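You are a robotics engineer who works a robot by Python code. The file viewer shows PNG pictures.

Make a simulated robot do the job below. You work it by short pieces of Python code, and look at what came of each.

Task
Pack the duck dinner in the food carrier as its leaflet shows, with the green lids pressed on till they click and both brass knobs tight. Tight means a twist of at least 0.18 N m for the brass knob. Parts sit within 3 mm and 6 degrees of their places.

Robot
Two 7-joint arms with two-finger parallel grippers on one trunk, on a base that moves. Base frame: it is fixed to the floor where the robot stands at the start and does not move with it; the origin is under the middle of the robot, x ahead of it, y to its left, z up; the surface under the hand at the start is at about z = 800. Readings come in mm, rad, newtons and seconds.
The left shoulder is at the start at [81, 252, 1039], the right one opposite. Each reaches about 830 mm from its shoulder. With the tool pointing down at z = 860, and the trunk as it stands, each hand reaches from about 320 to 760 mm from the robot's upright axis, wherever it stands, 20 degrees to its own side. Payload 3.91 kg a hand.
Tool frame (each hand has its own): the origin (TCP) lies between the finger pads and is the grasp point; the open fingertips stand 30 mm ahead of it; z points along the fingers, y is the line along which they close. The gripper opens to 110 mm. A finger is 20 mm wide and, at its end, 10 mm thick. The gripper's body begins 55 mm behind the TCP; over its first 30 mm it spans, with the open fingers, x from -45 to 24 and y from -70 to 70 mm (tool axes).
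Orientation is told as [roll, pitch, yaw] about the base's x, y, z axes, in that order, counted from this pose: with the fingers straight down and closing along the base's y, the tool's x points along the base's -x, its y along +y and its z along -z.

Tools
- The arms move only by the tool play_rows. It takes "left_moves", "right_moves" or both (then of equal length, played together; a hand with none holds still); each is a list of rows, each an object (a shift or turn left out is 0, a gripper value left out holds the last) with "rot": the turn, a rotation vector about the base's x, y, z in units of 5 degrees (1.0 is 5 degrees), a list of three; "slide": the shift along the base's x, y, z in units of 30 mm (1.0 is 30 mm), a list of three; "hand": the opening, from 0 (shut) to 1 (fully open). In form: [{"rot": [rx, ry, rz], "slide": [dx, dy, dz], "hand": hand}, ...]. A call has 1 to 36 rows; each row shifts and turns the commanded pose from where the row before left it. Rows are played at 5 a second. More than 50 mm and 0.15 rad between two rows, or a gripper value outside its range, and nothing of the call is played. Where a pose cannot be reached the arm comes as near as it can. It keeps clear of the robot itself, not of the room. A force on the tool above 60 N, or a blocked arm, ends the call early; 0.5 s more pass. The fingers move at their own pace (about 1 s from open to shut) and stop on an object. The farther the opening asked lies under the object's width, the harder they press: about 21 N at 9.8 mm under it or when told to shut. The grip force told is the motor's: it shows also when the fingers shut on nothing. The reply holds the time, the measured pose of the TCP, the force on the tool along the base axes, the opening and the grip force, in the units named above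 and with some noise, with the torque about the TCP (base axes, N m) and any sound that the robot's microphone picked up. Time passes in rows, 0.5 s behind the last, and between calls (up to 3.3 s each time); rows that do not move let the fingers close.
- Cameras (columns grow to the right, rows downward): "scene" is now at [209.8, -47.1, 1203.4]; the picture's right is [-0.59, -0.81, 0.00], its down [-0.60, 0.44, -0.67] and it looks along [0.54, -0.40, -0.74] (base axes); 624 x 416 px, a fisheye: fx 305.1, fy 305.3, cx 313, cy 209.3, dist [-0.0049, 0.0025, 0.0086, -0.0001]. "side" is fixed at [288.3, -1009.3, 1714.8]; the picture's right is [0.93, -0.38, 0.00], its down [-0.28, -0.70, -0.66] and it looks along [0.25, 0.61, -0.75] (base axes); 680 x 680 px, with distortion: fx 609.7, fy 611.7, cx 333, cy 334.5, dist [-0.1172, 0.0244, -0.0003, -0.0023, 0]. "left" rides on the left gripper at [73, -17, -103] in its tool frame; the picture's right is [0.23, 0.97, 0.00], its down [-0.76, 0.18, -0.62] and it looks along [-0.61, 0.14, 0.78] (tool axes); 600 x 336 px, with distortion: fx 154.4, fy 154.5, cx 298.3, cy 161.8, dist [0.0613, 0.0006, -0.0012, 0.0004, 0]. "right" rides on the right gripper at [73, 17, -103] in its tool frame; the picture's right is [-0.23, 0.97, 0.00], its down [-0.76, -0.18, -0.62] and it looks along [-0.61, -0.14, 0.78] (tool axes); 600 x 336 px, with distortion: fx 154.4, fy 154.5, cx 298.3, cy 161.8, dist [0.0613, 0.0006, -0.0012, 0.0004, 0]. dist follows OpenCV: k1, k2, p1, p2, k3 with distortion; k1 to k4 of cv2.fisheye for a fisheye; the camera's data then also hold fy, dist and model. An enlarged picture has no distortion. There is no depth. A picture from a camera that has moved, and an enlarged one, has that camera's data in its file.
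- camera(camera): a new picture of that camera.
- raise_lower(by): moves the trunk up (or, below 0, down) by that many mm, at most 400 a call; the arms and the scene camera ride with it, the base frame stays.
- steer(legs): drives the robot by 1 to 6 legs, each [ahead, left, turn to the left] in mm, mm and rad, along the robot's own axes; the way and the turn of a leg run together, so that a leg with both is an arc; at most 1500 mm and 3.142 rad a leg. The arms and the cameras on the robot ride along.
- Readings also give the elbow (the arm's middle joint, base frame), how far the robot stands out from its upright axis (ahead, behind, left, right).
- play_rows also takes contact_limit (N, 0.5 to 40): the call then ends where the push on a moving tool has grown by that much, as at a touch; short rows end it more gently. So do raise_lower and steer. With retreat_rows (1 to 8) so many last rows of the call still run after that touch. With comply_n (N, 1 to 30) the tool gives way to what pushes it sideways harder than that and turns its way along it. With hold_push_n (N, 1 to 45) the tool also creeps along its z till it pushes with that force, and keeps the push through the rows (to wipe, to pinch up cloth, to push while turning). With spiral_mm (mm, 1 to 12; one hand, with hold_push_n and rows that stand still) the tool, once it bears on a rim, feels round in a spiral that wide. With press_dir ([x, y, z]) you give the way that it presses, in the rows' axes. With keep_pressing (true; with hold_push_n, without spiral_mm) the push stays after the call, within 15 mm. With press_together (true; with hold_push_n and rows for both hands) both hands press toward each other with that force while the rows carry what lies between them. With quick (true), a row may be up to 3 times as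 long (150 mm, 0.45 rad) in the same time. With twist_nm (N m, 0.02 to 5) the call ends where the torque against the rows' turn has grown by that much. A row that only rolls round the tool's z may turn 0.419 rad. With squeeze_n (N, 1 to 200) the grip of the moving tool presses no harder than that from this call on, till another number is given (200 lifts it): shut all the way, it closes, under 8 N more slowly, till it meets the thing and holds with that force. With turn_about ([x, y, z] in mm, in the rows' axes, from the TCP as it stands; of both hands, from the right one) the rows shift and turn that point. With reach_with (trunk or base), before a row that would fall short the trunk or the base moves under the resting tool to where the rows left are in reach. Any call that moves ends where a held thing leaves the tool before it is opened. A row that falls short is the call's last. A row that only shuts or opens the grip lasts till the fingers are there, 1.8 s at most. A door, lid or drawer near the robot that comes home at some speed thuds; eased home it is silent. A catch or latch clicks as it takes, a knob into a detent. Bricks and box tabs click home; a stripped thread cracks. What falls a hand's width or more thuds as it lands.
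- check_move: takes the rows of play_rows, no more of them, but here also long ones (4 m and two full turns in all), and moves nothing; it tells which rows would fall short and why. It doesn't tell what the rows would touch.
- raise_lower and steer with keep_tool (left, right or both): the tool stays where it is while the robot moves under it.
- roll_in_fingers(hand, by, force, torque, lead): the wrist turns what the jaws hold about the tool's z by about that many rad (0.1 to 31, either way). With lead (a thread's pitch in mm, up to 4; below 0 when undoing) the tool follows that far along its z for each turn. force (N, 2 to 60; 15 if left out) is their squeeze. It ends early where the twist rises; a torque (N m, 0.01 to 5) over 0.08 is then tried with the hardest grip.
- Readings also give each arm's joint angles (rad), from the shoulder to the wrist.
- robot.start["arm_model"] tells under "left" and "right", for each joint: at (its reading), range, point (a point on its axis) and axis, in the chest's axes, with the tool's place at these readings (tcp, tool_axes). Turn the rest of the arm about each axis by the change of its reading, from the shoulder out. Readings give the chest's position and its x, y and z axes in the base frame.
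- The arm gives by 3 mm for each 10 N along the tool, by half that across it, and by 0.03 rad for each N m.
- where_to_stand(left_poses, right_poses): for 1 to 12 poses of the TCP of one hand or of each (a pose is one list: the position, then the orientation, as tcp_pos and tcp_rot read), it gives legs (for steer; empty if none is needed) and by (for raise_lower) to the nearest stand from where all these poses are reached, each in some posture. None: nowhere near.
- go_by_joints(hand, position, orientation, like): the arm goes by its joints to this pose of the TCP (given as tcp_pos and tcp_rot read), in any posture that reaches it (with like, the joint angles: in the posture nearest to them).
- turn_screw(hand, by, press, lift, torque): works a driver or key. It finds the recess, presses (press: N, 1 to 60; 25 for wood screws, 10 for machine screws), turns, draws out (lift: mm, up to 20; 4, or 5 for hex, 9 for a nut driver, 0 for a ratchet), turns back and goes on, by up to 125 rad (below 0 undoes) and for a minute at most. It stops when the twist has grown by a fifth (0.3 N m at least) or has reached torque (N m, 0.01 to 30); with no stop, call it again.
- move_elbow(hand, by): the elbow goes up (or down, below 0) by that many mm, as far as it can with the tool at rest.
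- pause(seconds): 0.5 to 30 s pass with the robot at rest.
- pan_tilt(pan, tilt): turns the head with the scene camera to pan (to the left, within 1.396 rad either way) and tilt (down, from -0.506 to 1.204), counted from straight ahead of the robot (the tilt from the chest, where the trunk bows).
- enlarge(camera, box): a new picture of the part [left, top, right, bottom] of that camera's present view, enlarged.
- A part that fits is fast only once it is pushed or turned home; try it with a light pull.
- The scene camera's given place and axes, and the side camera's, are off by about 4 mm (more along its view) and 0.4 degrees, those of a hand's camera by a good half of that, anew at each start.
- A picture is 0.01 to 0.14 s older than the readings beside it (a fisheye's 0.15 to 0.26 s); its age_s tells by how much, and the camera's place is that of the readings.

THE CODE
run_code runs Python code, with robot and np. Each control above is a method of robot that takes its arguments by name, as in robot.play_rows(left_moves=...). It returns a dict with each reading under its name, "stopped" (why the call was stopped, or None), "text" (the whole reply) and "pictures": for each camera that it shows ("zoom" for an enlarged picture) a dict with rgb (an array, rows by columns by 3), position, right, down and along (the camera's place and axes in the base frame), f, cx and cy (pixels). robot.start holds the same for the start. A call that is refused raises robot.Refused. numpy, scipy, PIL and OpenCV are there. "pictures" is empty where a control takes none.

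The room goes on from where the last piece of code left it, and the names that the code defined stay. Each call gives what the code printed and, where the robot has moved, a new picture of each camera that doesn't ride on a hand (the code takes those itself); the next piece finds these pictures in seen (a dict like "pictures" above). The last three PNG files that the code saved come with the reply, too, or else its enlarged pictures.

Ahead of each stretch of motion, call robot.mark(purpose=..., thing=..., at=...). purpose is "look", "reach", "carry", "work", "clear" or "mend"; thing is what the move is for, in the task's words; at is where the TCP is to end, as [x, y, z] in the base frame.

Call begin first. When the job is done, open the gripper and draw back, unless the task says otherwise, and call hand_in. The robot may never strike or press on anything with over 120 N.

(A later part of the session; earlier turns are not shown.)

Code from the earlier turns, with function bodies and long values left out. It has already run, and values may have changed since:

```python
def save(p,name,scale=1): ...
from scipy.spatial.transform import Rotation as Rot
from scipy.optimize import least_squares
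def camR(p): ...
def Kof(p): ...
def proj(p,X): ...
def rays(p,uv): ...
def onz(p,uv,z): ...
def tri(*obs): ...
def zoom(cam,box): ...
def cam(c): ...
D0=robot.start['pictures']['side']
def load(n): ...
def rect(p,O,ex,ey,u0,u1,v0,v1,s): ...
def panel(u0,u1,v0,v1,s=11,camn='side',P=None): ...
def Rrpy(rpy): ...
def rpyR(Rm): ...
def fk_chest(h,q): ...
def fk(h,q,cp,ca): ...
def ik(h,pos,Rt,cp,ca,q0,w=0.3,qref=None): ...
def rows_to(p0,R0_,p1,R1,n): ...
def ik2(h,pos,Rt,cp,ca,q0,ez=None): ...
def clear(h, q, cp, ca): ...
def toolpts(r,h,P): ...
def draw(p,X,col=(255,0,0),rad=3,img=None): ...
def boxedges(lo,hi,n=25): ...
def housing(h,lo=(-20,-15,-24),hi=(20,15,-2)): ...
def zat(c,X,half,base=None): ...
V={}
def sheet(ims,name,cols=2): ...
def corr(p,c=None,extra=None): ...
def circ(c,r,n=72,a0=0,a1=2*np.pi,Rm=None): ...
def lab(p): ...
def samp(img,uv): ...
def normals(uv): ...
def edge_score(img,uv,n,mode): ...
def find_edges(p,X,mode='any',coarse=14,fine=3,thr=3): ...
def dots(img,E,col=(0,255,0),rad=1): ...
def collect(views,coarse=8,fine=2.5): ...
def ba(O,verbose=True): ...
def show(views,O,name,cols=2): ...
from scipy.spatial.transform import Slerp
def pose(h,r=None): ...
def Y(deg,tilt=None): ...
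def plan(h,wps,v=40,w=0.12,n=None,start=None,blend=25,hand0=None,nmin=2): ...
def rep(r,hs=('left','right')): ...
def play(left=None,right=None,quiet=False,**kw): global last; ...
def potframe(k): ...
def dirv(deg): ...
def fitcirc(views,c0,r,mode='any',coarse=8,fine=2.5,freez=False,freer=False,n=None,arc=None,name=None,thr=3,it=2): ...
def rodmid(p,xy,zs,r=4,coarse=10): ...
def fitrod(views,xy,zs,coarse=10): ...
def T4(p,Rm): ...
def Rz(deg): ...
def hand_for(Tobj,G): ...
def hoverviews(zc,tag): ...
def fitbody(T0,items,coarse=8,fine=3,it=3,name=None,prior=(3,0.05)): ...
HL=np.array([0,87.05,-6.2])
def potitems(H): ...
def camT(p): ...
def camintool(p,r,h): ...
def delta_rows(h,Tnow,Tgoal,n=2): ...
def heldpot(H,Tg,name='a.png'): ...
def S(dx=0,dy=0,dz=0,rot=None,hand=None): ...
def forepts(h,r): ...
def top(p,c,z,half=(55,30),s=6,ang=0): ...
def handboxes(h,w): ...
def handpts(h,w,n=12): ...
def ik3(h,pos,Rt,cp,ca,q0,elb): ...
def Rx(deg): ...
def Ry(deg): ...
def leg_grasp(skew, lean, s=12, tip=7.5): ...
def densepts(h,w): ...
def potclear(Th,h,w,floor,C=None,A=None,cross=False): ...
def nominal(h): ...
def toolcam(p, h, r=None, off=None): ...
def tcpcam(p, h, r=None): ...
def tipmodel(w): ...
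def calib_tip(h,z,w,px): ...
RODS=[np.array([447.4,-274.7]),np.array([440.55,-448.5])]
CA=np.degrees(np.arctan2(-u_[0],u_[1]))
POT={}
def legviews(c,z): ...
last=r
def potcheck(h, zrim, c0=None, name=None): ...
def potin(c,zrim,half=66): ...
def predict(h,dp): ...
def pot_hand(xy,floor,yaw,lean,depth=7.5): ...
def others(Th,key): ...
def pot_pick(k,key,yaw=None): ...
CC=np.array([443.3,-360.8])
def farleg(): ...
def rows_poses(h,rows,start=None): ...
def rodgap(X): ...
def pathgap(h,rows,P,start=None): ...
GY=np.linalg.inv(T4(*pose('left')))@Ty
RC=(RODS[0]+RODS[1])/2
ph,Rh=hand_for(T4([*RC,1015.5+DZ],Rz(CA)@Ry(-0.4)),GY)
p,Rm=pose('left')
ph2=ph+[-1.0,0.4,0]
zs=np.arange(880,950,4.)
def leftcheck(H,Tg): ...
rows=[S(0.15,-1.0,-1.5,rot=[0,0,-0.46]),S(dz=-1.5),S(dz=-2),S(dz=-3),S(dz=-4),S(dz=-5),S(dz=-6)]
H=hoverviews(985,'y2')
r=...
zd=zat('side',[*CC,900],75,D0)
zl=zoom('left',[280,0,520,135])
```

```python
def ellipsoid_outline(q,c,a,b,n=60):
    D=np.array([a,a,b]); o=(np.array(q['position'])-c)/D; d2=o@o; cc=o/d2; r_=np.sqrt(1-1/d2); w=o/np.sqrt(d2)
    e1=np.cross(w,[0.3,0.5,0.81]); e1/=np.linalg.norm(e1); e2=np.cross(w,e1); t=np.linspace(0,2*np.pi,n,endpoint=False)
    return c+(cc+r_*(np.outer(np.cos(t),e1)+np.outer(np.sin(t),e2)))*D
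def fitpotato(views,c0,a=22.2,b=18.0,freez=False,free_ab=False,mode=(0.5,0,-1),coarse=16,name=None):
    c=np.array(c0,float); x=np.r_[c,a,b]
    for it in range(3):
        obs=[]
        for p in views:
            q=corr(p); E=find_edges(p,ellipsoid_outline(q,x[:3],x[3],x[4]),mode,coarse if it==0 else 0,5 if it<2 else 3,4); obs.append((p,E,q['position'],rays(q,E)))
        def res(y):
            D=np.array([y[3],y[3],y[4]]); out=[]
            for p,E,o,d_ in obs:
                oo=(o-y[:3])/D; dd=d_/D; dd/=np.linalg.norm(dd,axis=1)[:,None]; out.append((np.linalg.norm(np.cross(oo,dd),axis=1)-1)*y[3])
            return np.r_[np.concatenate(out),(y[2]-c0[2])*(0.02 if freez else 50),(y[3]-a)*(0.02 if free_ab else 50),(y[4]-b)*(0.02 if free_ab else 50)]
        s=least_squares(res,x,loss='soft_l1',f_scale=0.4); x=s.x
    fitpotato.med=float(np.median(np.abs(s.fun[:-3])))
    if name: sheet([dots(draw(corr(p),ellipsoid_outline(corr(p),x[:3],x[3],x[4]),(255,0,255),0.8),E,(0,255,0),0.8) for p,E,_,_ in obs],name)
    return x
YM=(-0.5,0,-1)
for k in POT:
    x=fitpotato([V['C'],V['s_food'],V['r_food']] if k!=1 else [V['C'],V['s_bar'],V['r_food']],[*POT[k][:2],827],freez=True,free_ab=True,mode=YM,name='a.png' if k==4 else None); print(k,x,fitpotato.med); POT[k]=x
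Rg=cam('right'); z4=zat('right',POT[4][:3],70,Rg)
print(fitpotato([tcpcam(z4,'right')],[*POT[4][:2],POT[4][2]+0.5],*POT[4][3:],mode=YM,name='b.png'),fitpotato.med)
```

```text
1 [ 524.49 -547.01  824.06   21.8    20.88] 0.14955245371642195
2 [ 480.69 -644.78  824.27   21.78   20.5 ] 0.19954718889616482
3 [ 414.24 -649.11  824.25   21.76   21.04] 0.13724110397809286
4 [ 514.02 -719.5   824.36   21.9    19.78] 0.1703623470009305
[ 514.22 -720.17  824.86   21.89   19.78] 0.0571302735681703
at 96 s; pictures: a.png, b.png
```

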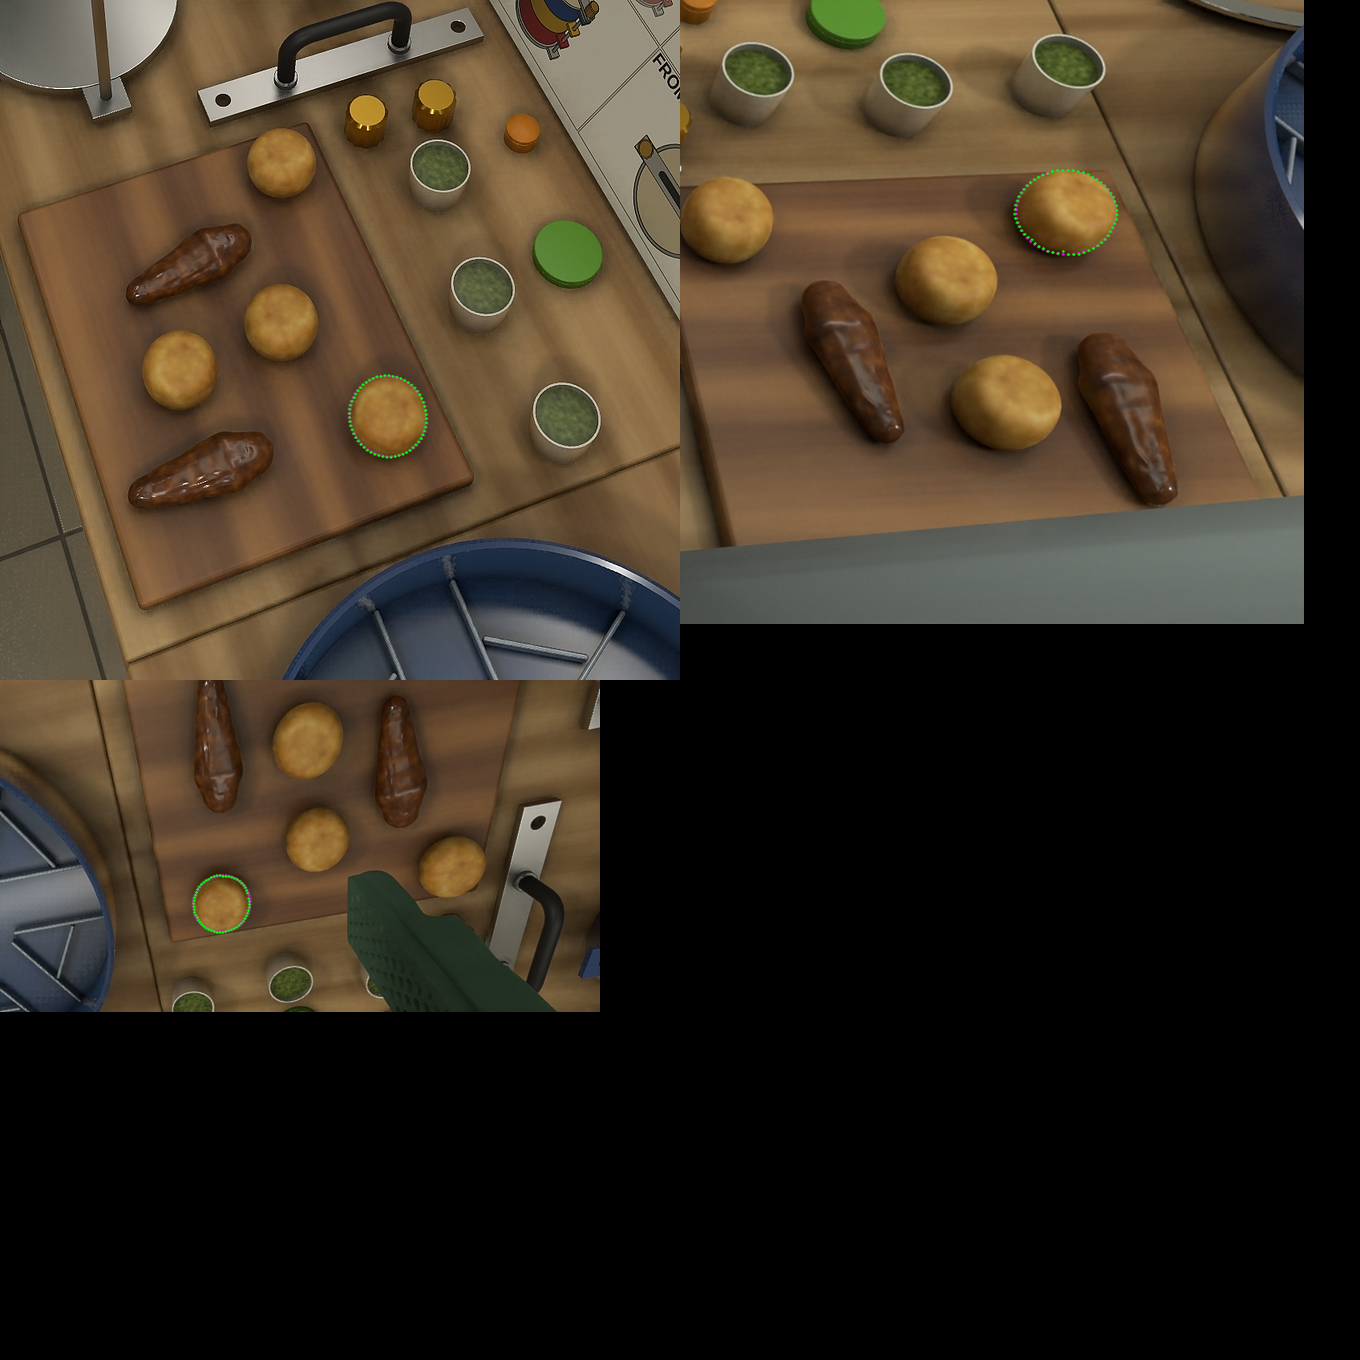

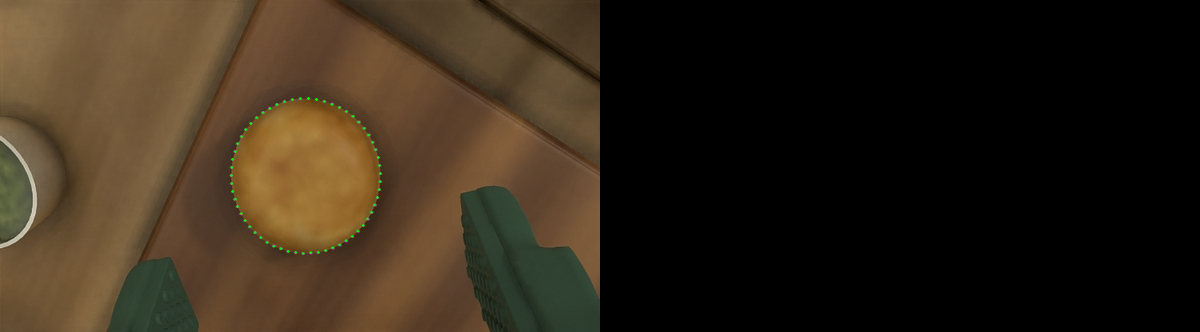

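```python
DZ=0.2; PH=14.2; FLY=866.1
POSES={'FR':(130,11),'FL':(45,-11),'NL':(130,-11),'NR':(45,11)}
def pot_pick(k,key,xy=None,yaw=None):
    y_,l_=POSES[key]; return pot_hand(POT[k][:2] if xy is None else xy,810+DZ,y_ if yaw is None else yaw,l_,4.2)
Tg=pot_pick(4,'FR',[514.2,-720.1]); print(Tg[:3,3])
rowsR=plan('right',[(Tg[:3,3]-Tg[:3,2]*25,Tg[:3,:3],0.5),(Tg[:3,3],Tg[:3,:3],0.5)],n=7,blend=5)
p,Rm=pose('left')
rowsL=[S(dz=-0.6,hand=0.25),{},S(dz=8)]+plan('left',[(p+[0,0,65],Rm),([374,-310,995],Rm),([420,-190,990],Y(-92.3)),([520,-150,965],Y(-92.3))],v=40,blend=20,start=(p+[0,0,7.4],Rm))
print(pathgap('left',rowsL,np.vstack(list(densepts('left',28).values()))))
rowsR=[{}]*(len(rowsL)-len(rowsR))+rowsR
print(len(rowsL),robot.check_move(right_moves=rowsR,left_moves=rowsL)['text'])
robot.mark(purpose='reach',thing='potato',at=Tg[:3,3].tolist())
r=play(left=rowsL,right=rowsR)
def potato_in_hand(name='b.png',guess=None):
    Rg=cam('right'); p,Rm=pose('right'); g_=p+Rm[:,2]*25.8 if guess is None else np.array(guess)
    z=zat('right',g_,80,Rg); q=tcpcam(z,'right'); x=fitpotato([q],g_,21.8,20.5,mode=YM,name=name,coarse=20)
    t=(x[:3]-p)@Rm; print('potato',x[:3],'in tool',t,'res',round(fitpotato.med,2)); return x[:3],t
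potato_in_hand(guess=[*POT[4][:2],824.4])
Sx=seen['scene']; zs_=zat('scene',[*CC,915],70,Sx); zd=zat('side',[*CC,915],70,D0)
yc=fitcirc([zs_,zd],[*CC,915.4],69.1,'chroma_out',freez=True,name='a.png'); print(yc,fitcirc.med)
zs=np.arange(925,972,3.); fitrod([zs_,zd],RODS[0],zs); fitrod([zs_,zd],RODS[1],zs)
```

```text
[ 511.04 -716.33  849.73]
[61. 61. 61. 61. 61. 58. 39. 24. 21. 36. 64. 70. 78. 91.]
14 every row is in reach
t=99.5 stopped=None
 left: pos [519.7, -150.3, 966.0] rpy° [  0.23   0.11 -92.76] F [-0.3, -0.1, -0.1] M [0.03, -0.01, -0.03] w 27.1 g 0.1 elbow [389.7, 129.1, 1187.5] q [1.932, 0.585, -1.691, 1.817, 1.543, -1.456, -0.384]
 right: pos [512.2, -715.2, 849.6] rpy° [ -0.11  11.06 130.12] F [0.1, 0.6, 0.1] M [0.03, 0.02, -0.02] w 54.8 g 0.0 elbow [258.0, -827.6, 1183.1] q [1.965, 1.152, -2.105, 1.791, 1.251, -1.08, -1.506]
 left joints allow a turn about the tool's z of: [2.618, -3.316]
 right joints allow a turn about the tool's z of: [4.538, -1.571]
potato [ 514.91 -719.77  824.4 ] in tool [ 0.31  0.93 25.74] res 0.11
[ 444.96 -361.03  914.7    69.1 ] 0.14086915806498723
[ 446.88 -274.73] {'scene': 0.0, 'side': 0.0}
[ 440.94 -448.41] {'scene': 0.0, 'side': 0.0}
at 100 s; pictures: scene, side, b.png, a.png
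```

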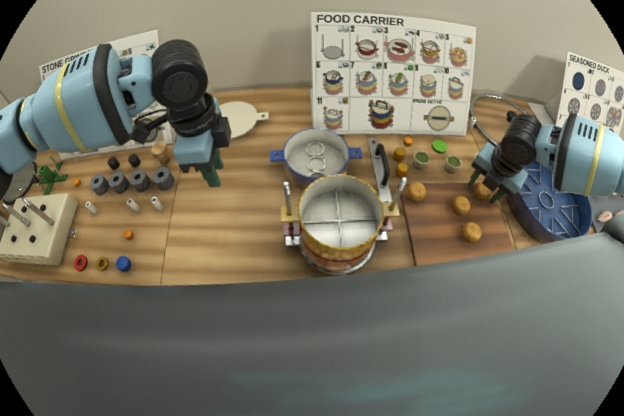

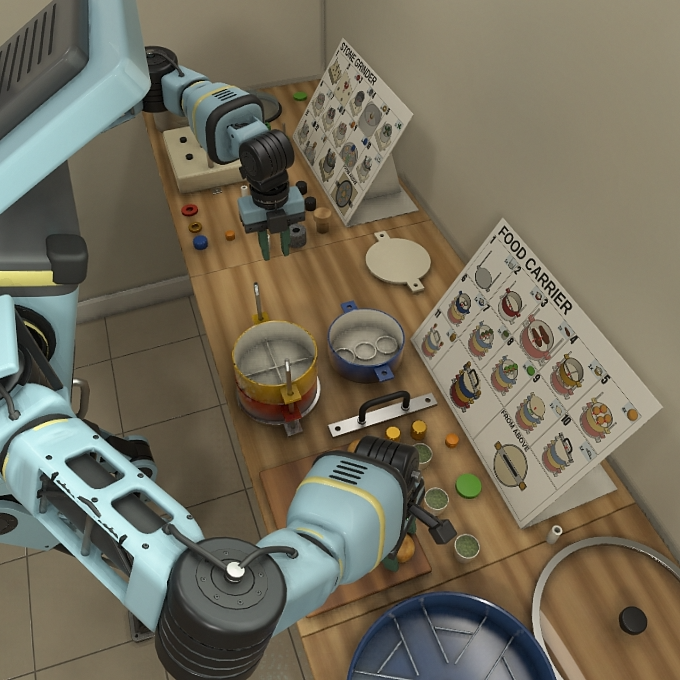

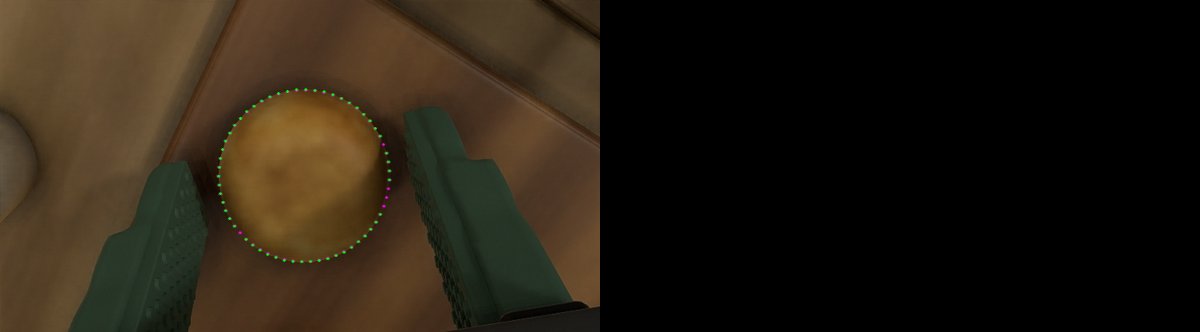

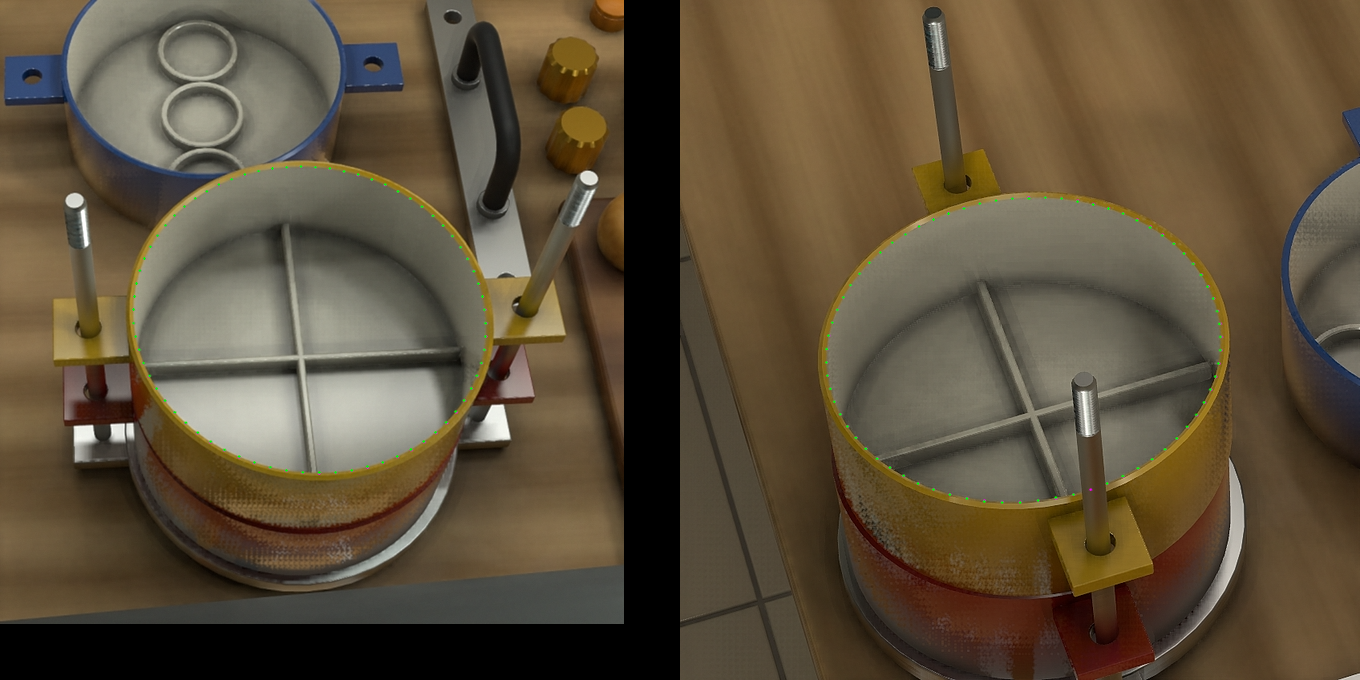

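```python
print('cross top',tri((corr(zs_),(299,357)),(corr(zd),(351,414))))
RODS=[np.array([446.9,-274.7]),np.array([440.9,-448.45])]; RC=(RODS[0]+RODS[1])/2; u_=RODS[0]-RODS[1]; CA=np.degrees(np.arctan2(-u_[0],u_[1])); ux=dirv(CA); uy=dirv(CA+90)
CC=yc[:2].copy(); YR=914.7; FLY=YR-49.3; POFF=(RC-CC)*0.4
SG=dict(FL=(1,1),FR=(1,-1),NL=(-1,1),NR=(-1,-1))
def ptarget(key,c=None): return (CC if c is None else c)+POFF+27.7*(SG[key][0]*ux+SG[key][1]*uy)
PT={k:ptarget(k) for k in SG}
r=play(right=[S(-0.3,-0.3,0,hand=0.0),{}],squeeze_n=10)
c_,t_=potato_in_hand(guess=[*POT[4][:2],824.4])
def carry_potato(key,t_,via):
    y_,l_=POSES[key]; Rf=Y(y_)@Ry(l_); pf=np.r_[PT[key],FLY+DZ+PH]-Rf@t_
    p,Rm=pose('right'); Rmid=Slerp([0,1],Rot.from_matrix([Rm,Rf]))
    rows=plan('right',[(p+[0,0,60],Rm),(via,Rmid(0.6).as_matrix()),([pf[0],-455,1066],Rmid(0.95).as_matrix()),(pf+[0,0,150],Rf),(pf+[0,0,58],Rf)],v=40,w=0.13,blend=20)
    P=np.vstack(list(densepts('right',44).values())+[circ(t_+[0,0,z],r_,24) for z,r_ in ((0,22),(15,17))])
    print(pf,len(rows),robot.check_move(right_moves=rows)['text'],pathgap('right',rows,P),potclear(T4(pf,Rf),'right',48,FLY,cross=True))
    return rows,pf,Rf
rows,pf,Rf=carry_potato('FR',t_,[490,-570,1045])
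```

```text
cross top (array([ 444.88, -360.6 ,  873.99]), [0.38, 0.38])
t=101.2 stopped=None
 right: pos [511.4, -714.2, 849.6] rpy° [ -0.11  11.06 130.12] F [0.2, 0.0, -0.6] M [-0.03, 0.01, 0.0] w 36.1 g 8.6 elbow [258.0, -827.6, 1183.1] q [1.963, 1.154, -2.103, 1.789, 1.251, -1.08, -1.508]
 right joints allow a turn about the tool's z of: [4.538, -1.571]
potato [ 512.43 -719.24  824.4 ] in tool [-0.39  2.51 25.59] res 0.45
[ 470.3  -384.83  905.  ] 16 every row is in reach [196. 198. 189. 166. 145. 129. 122. 102.  70.  44.  27.  25.  32.  30.  28.  28.] {'fingers_rod': np.float64(26.5), 'wall': np.float64(5.0), 'low': np.float64(8.2), 'over_div': np.float64(1.2), 'body_rod': np.float64(14.9), 'cam_rod': np.float64(39.8), 'ring_rod': np.float64(41.8)}
at 101 s; pictures: scene, side, b.png
```

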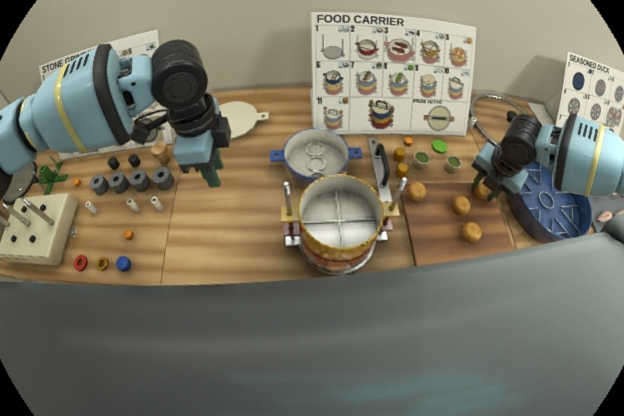

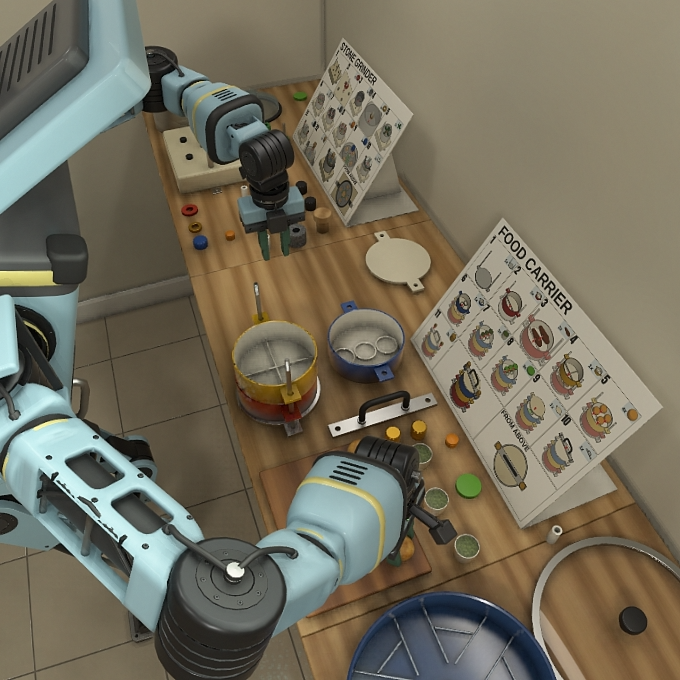

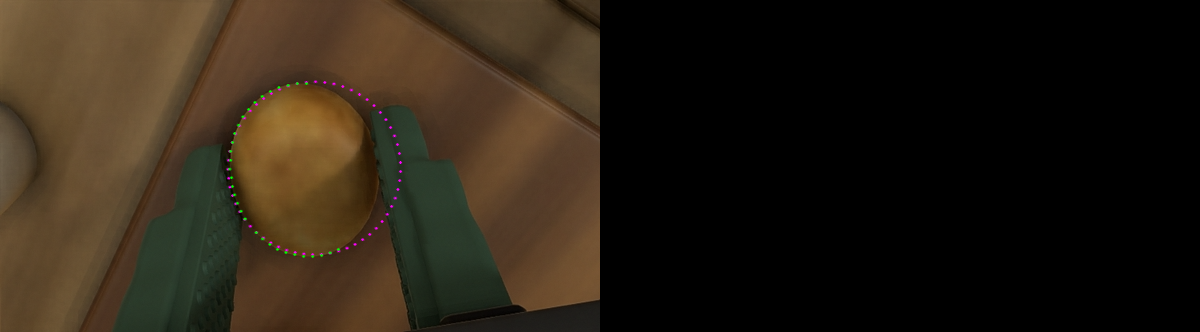

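```python
r=play(right=[S(hand=0.0),{},{}],squeeze_n=3)
Rg=cam('right'); save(zat('right',[*POT[4][:2],824.4],60,Rg),'b.png',2); print(r['text'])
```

```text
t=102.0 stopped=None
 right: pos [511.4, -714.3, 849.6] rpy° [ -0.11  11.06 130.12] F [0.6, 0.5, -0.3] M [-0.01, 0.01, -0.03] w 35.6 g 3.6 elbow [258.0, -827.6, 1183.1] q [1.963, 1.154, -2.103, 1.789, 1.251, -1.08, -1.508]
 left_mean force: [-0.14, 0.18, 0.25]
 right_mean force: [0.18, -0.09, -0.02]
 right joints allow a turn about the tool's z of: [4.538, -1.571]
time_s: 102.0
left_tcp_pos: [519.6, -150.4, 966.0]
left_tcp_rot: [0.001, 0.002, -1.614]
left_contact_force: [0.1, 0.1, 0.5]
left_mean force: [-0.14, 0.18, 0.25]
left_moment: [0.0, -0.02, -0.01]
left_width: 27.1
left_grip_force: 0.1
left_joint angles: [1.932, 0.585, -1.691, 1.819, 1.543, -1.456, -0.384]
left_elbow: [389.7, 129.1, 1187.5]
right_tcp_pos: [511.4, -714.3, 849.6]
right_tcp_rot: [-0.002, 0.193, 2.271]
right_contact_force: [0.6, 0.5, -0.3]
right_mean force: [0.18, -0.09, -0.02]
right_moment: [-0.01, 0.01, -0.03]
right_width: 35.6
right_grip_force: 3.6
right_joint angles: [1.963, 1.154, -2.103, 1.789, 1.251, -1.08, -1.508]
right_elbow: [258.0, -827.6, 1183.1]
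right joints allow a turn about the tool's z of: [4.538, -1.571]
trunk travel left (down, up): [-452.0, 63.0]
robot x, y, heading: [45.3, -283.0, 0.002]
stands out: [527.0, 280.0, 476.0, 620.0]
chest position: [79.0, -283.9, 1199.7]
chest axes: [[0.937, 0.0014, -0.3494], [-0.0015, 1.0, 0.0], [0.3494, 0.0005, 0.937]]
head pan, tilt: [-0.101, 1.051]
at 102 s; pictures: scene, side, b.png
```

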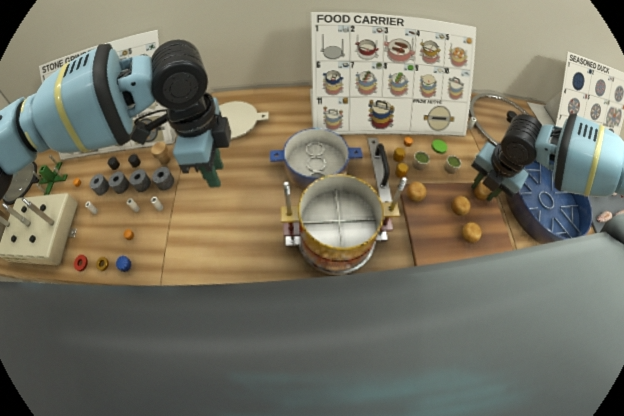

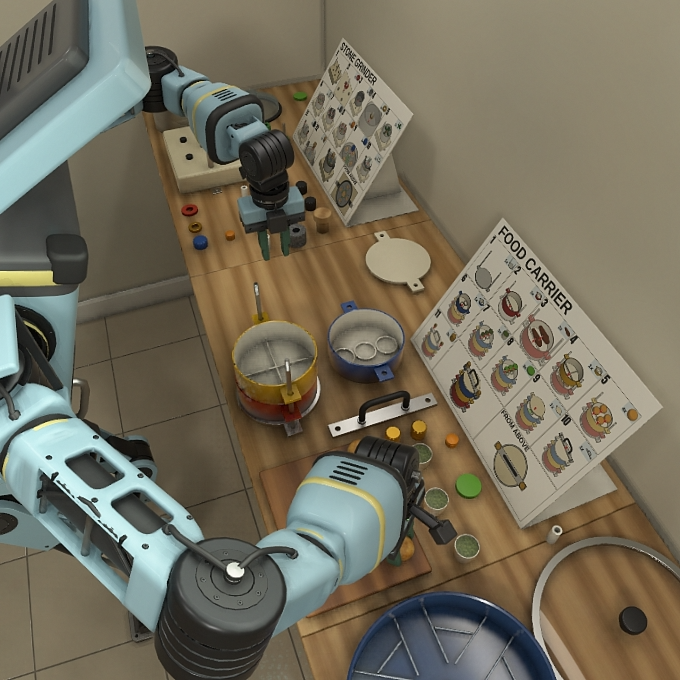

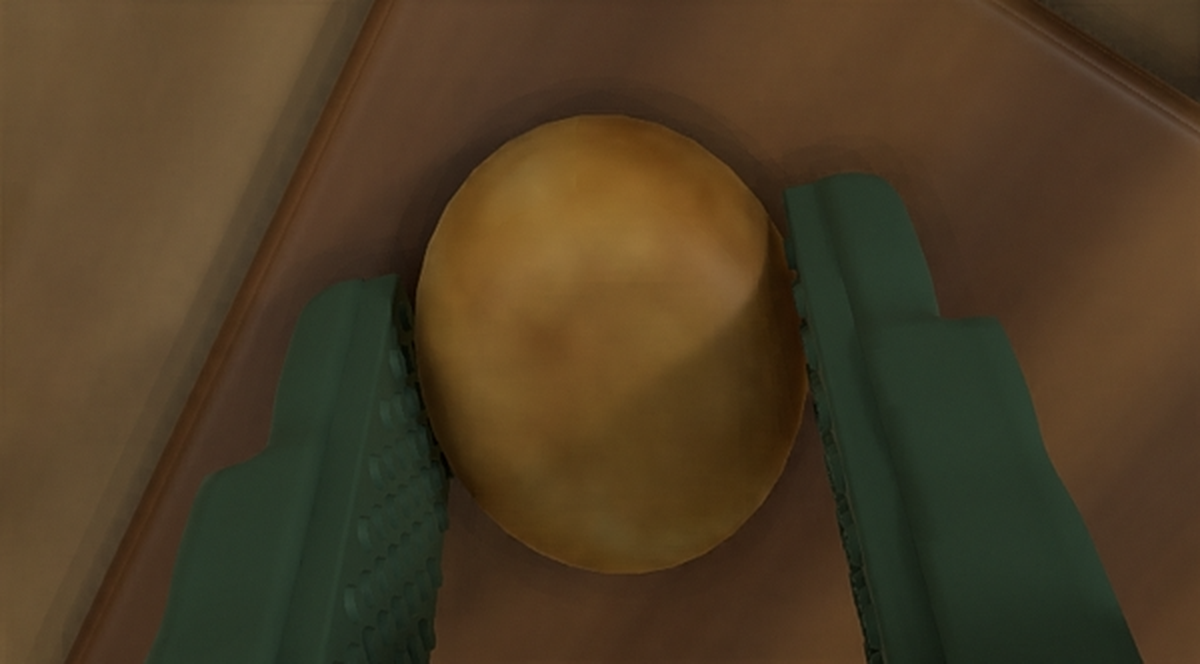

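```python
r=play(right=[S(hand=40/110),{},{}],squeeze_n=4)
Rg=cam('right'); save(zat('right',[*POT[4][:2],824.4],60,Rg),'b.png',2)
```

```text
t=103.0 stopped=None
 right: pos [511.4, -714.3, 849.6] rpy° [ -0.11  11.06 130.12] F [0.1, -0.9, 0.6] M [-0.04, 0.02, -0.02] w 40.3 g 1.2 elbow [258.0, -827.6, 1183.1] q [1.963, 1.154, -2.103, 1.789, 1.251, -1.08, -1.508]
 left_mean force: [-0.11, -0.16, -0.22]
 right_mean force: [0.07, 0.02, -0.04]
 right joints allow a turn about the tool's z of: [4.538, -1.571]
at 103 s; pictures: scene, side, b.png
```

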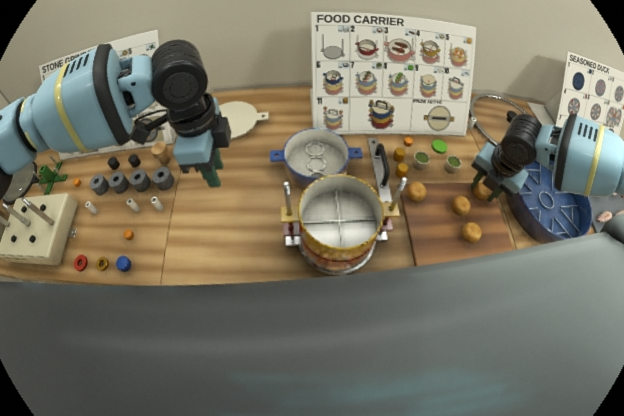

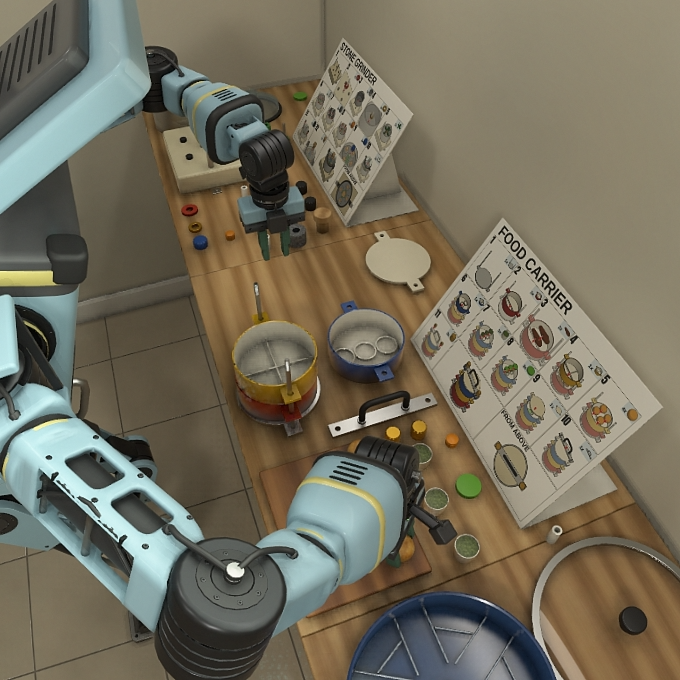

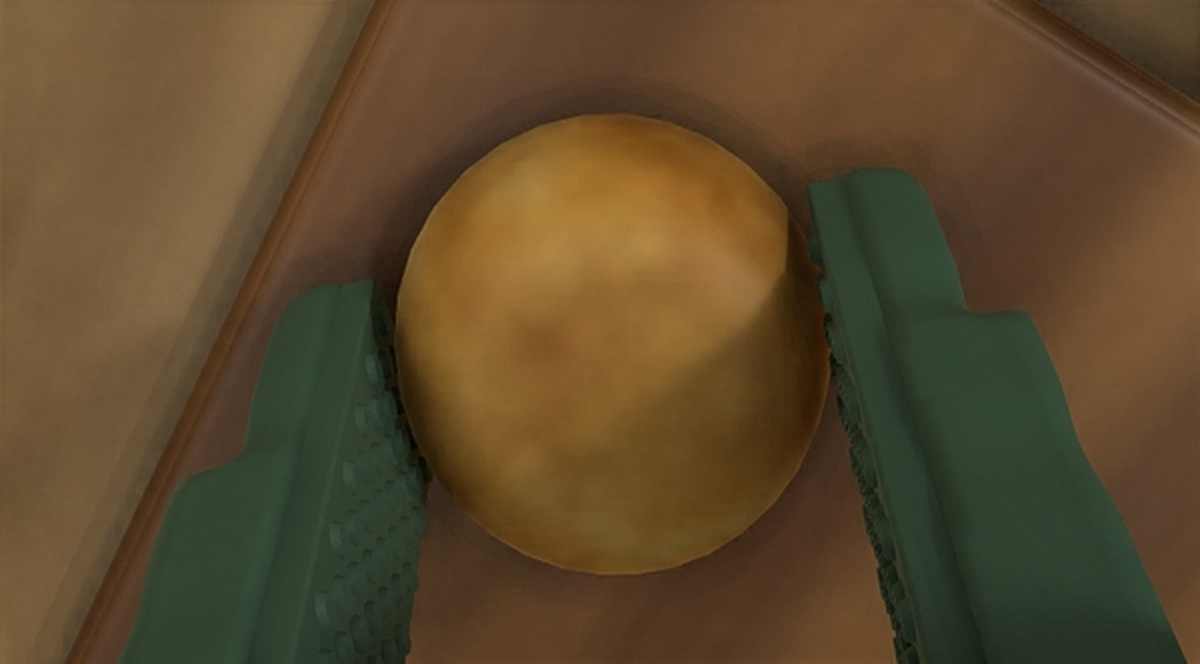

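```python
r=play(right=[S(hand=36.8/110),{},{}],squeeze_n=4)
def bun_in_hand(name='b.png',tz=25.7,guess=None):
    # outline of the squeezed bun in the tool frame; it is centred between the pads
    Rg=cam('right'); p,Rm=pose('right'); z=zat('right',p+Rm[:,2]*26,80,Rg); q=toolcam(z,'right'); w=min(last['right_width']/2+0.3,21.8)
    x=np.array([0.,0,w])
    def outl(x):
        D=np.array([21.8,x[2],21.0]); c=np.array([x[0],x[1],tz]); o=(q['position']-c)/D; d2=o@o; w_=o/np.sqrt(d2); e1=np.cross(w_,[0.3,0.5,0.81]); e1/=np.linalg.norm(e1); e2=np.cross(w_,e1); t=np.linspace(0,2*np.pi,72,endpoint=False)
        return c+(o/d2+np.sqrt(1-1/d2)*(np.outer(np.cos(t),e1)+np.outer(np.sin(t),e2)))*D
    for it in range(3):
        E=find_edges(q,outl(x),(-0.3,0,-1),14 if it==0 else 0,4 if it<2 else 3,3); d_=rays(q,E)
        def res(y):
            D=np.array([21.8,y[2],21.0]); oo=(q['position']-[y[0],y[1],tz])/D; dd=d_/D; dd/=np.linalg.norm(dd,axis=1)[:,None]
            return np.r_[(np.linalg.norm(np.cross(oo,dd),axis=1)-1)*21,0.5*(y[2]-w)]
        s=least_squares(res,x,loss='soft_l1',f_scale=0.3); x=s.x
    save(dots(draw(q,outl(x),(255,0,255),0.8),E),name,1.5); print('bun in tool',x[:2],'half width',round(x[2],1),'res',round(float(np.median(np.abs(s.fun))),2),len(E))
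    return np.array([x[0],x[1],tz])
t_=bun_in_hand()
rows,pf,Rf=carry_potato('FR',t_,[490,-570,1045])
```

```text
t=104.0 stopped=None
 right: pos [511.4, -714.2, 849.6] rpy° [ -0.11  11.06 130.12] F [-0.8, -0.9, 0.6] M [0.01, -0.01, 0.0] w 38.0 g 2.3 elbow [258.0, -827.6, 1183.1] q [1.963, 1.154, -2.103, 1.789, 1.251, -1.08, -1.508]
 left_mean force: [0.34, -0.15, -0.02]
 right_mean force: [-0.09, -0.22, -0.07]
 right joints allow a turn about the tool's z of: [4.538, -1.571]
bun in tool [-0.43  0.1 ] half width 19.9 res 0.12 66
[ 468.45 -386.39  905.11] 15 every row is in reach [196. 198. 185. 161. 139. 125. 117.  84.  53.  30.  25.  29.  27.  26.  26.] {'fingers_rod': np.float64(24.7), 'wall': np.float64(6.5), 'low': np.float64(8.4), 'over_div': np.float64(1.4), 'body_rod': np.float64(14.2), 'cam_rod': np.float64(38.2), 'ring_rod': np.float64(40.0)}
at 104 s; pictures: scene, side, b.png
```

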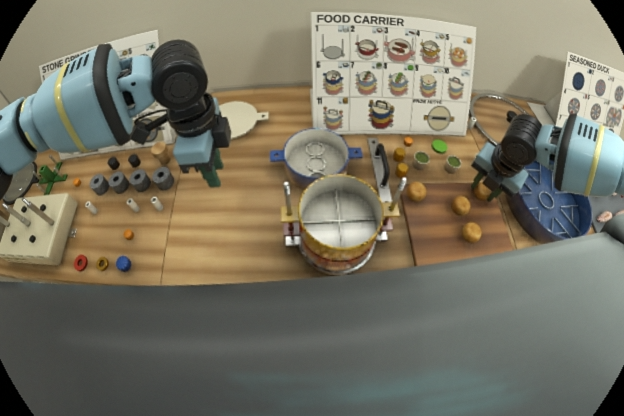

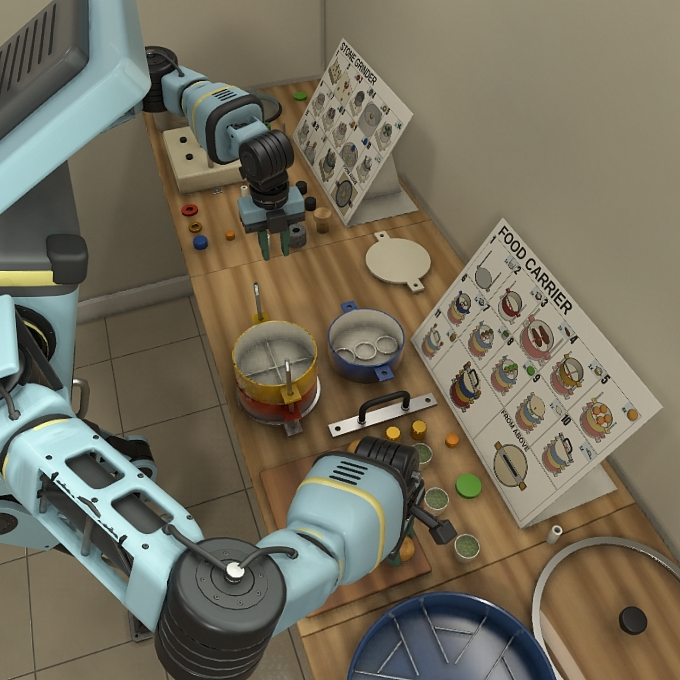

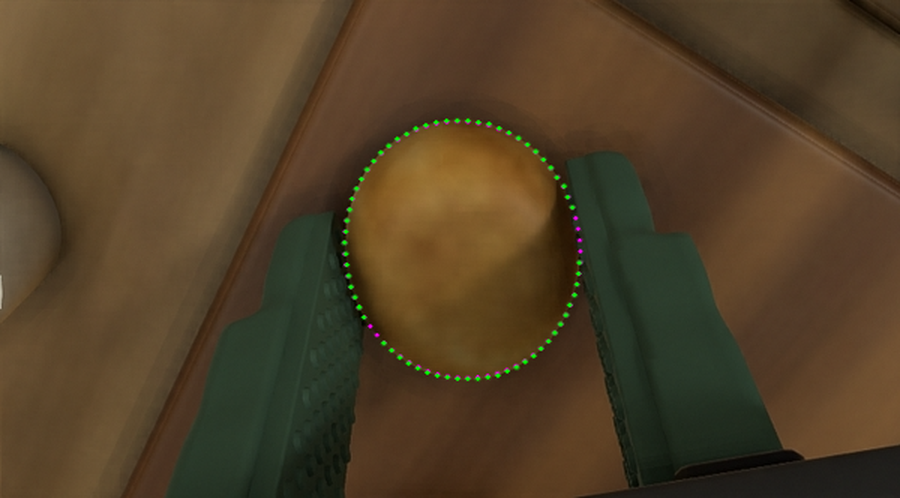

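```python
robot.mark(purpose='carry',thing='bun',at=pf.tolist())
r=play(right=rows); print(clear('right',r['right_joint angles'],r['chest position'],r['chest axes'])); predict('right',[0,0,-58])
def bun_error(key,name='b.png'):
    t_=bun_in_hand(name); pc=potcheck('right',YR); p,Rm=pose('right'); c=p+Rm@t_; e=ptarget(key,pc[:2])-c[:2]
    h_=c[2]-PH-(pc[2]-49.3); print('shift needed',e,'height over floor',round(h_,1)); return e,h_
e,h_=bun_error('FR')
```

```text
t=107.4 stopped=None
 right: pos [467.8, -389.6, 963.2] rpy° [ -0.11  11.06 130.  ] F [-0.3, 0.6, -0.2] M [-0.01, 0.0, 0.01] w 37.8 g 1.7 elbow [404.5, -651.9, 1247.3] q [2.128, 0.443, -1.936, 2.023, 1.489, -1.389, -0.696]
 right joints allow a turn about the tool's z of: [3.665, -2.269]
{'fore': 100, 'body': 26, 'cam': 57, 'wrist': 114}
predicted elbow [ 413. -644. 1213.] {'fore': 49, 'body': 9, 'cam': 8, 'wrist': 67}
bun in tool [-0.21  0.15] half width 19.7 res 0.07 53
pot seen by right [ 445.11 -360.42  914.88   69.1 ] res 0.09 offset [0.15 0.61]
shift needed [0.66 4.01] height over floor 58.2
at 107 s; pictures: scene, side, b.png
```

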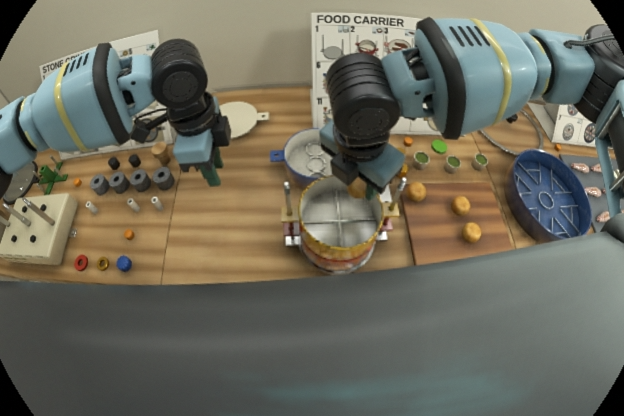

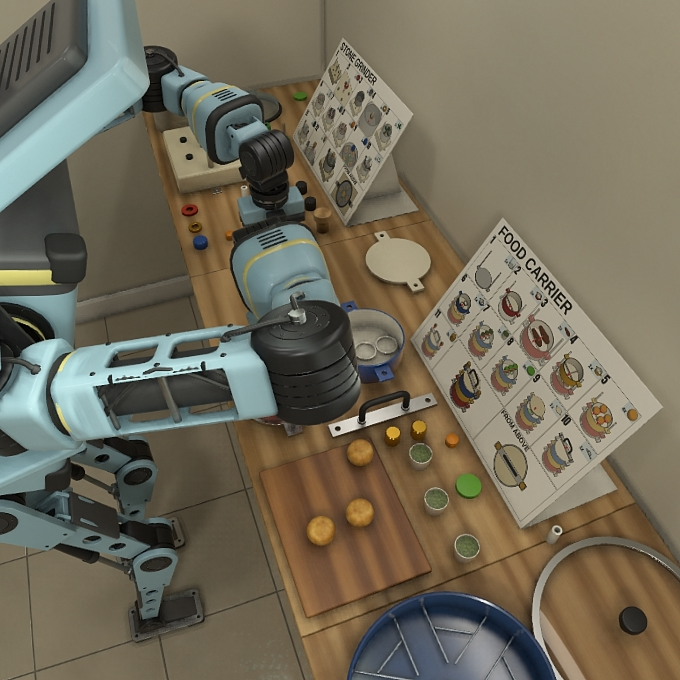

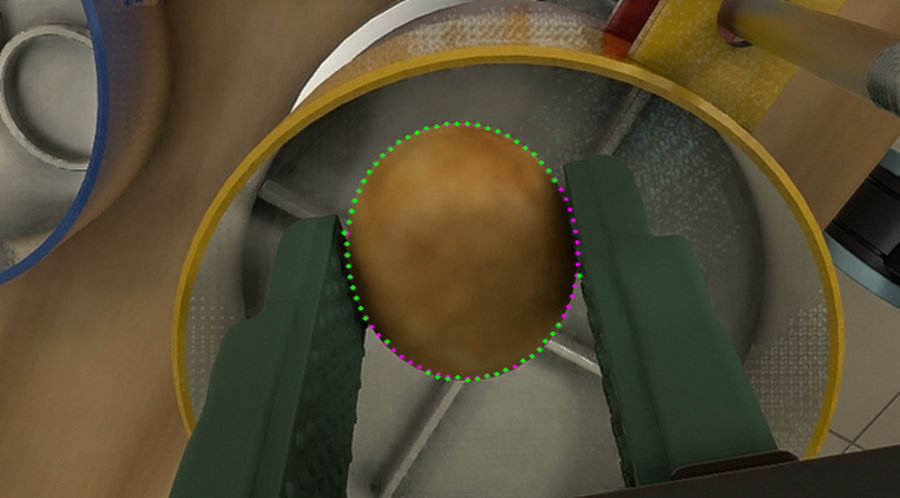

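```python
CMD={h:pose(h) for h in ('left','right')}
CMD['right']=(CMD['right'][0]+[-0.15,-0.6,0],CMD['right'][1])
_play=play
def play(left=None,right=None,**kw):
    r=_play(left,right,**kw)
    for h,rows_ in (('left',left),('right',right)):
        if not rows_: continue
        T_=rows_poses(h,rows_,CMD[h])[-1]; pm,Rm_=pose(h)
        if r['stopped'] or np.linalg.norm(T_[:3,3]-pm)>5 or any(k in kw for k in('comply_n','hold_push_n','twist_nm')): CMD[h]=(pm,Rm_)
        else:
            moved=np.linalg.norm(T_[:3,3]-CMD[h][0])>8; a_=0.3 if moved else 0.0
            CMD[h]=(T_[:3,3]+a_*(pm-T_[:3,3]),Slerp([0,1],Rot.from_matrix([T_[:3,:3],Rm_]))(a_).as_matrix())
    return r
_plan=plan
def plan(h,wps,start=None,**kw): return _plan(h,wps,start=start or CMD[h],**kw)
def lower(h,e,dz,fr=(0.16,0.28,0.28,0.19,0.09)):
    rows=[S(dz=-dz*f) for f in fr]
    for k in (0,1): rows[k]['slide'][0]=e[0]/60; rows[k]['slide'][1]=e[1]/60
    return rows
r=play(right=lower('right',e,h_-5))
e,h_=bun_error('FR')
```

```text
t=108.8 stopped=None
 right: pos [468.9, -384.9, 911.4] rpy° [ -0.17  11.06 130.12] F [-0.6, 0.5, -0.2] M [0.0, 0.02, 0.04] w 37.8 g 1.2 elbow [411.1, -641.1, 1213.0] q [2.025, 0.403, -1.986, 1.976, 1.377, -1.337, -0.665]
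 right joints allow a turn about the tool's z of: [3.84, -2.269]
bun in tool [-0.42  0.24] half width 19.9 res 0.12 54
pot seen by right [ 445.9  -361.61  915.13   69.1 ] res 0.05 offset [ 0.94 -0.58]
shift needed [ 0.51 -2.  ] height over floor 6.1
at 109 s; pictures: scene, side, b.png
```

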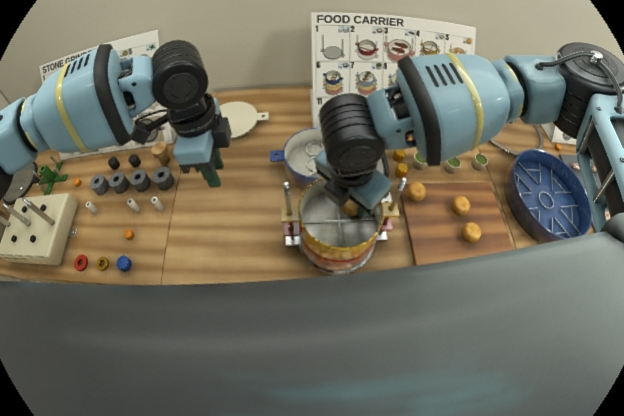

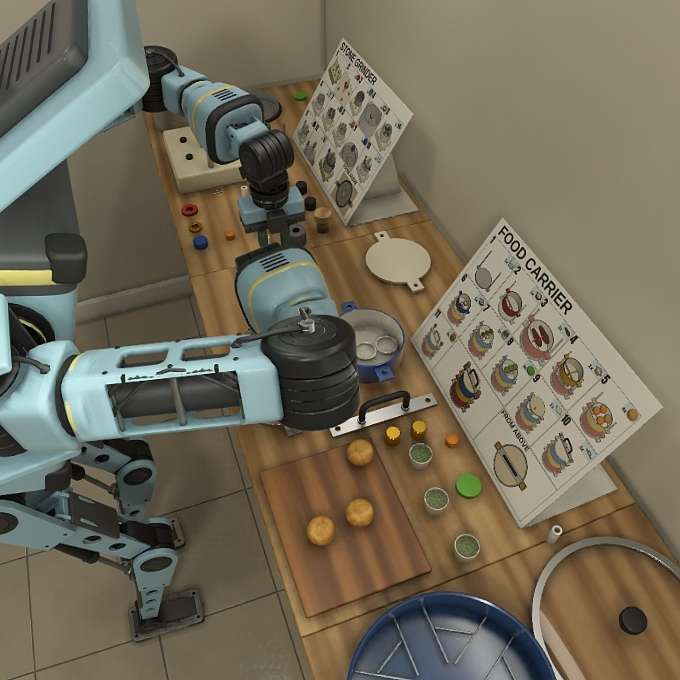

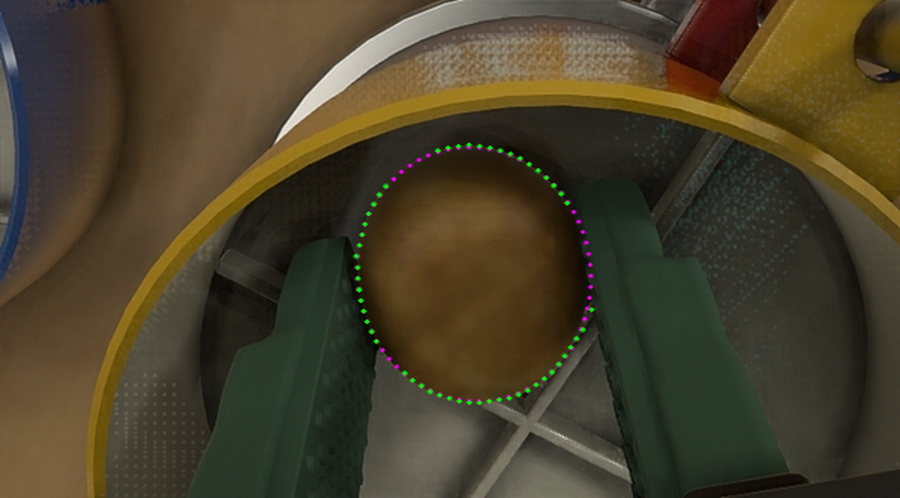

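```python
import inspect
print(pose('right')); print(CMD)
print(bun_error('FR'))
```

```text
(array([ 468.9, -384.9,  911.4]), array([[ 0.63, -0.76,  0.13],
       [-0.75, -0.64, -0.14],
       [ 0.19, -0.  , -0.98]]))
{'left': (array([ 519.5, -150.3,  965.7]), array([[ 0.04,  1.  ,  0.  ],
       [ 1.  , -0.04,  0.  ],
       [ 0.  ,  0.  , -1.  ]])), 'right': (array([ 468.49, -385.81,  910.45]), array([[ 0.63, -0.77,  0.13],
       [-0.75, -0.64, -0.15],
       [ 0.19, -0.  , -0.98]]))}
bun in tool [-0.42  0.26] half width 19.9 res 0.14 56
pot seen by right [ 445.89 -361.61  915.13   69.1 ] res 0.05 offset [ 0.93 -0.58]
shift needed [ 0.53 -2.  ] height over floor 6.1
(array([ 0.53, -2.  ]), np.float64(6.0671446795005295))
at 109 s; pictures: b.png
```

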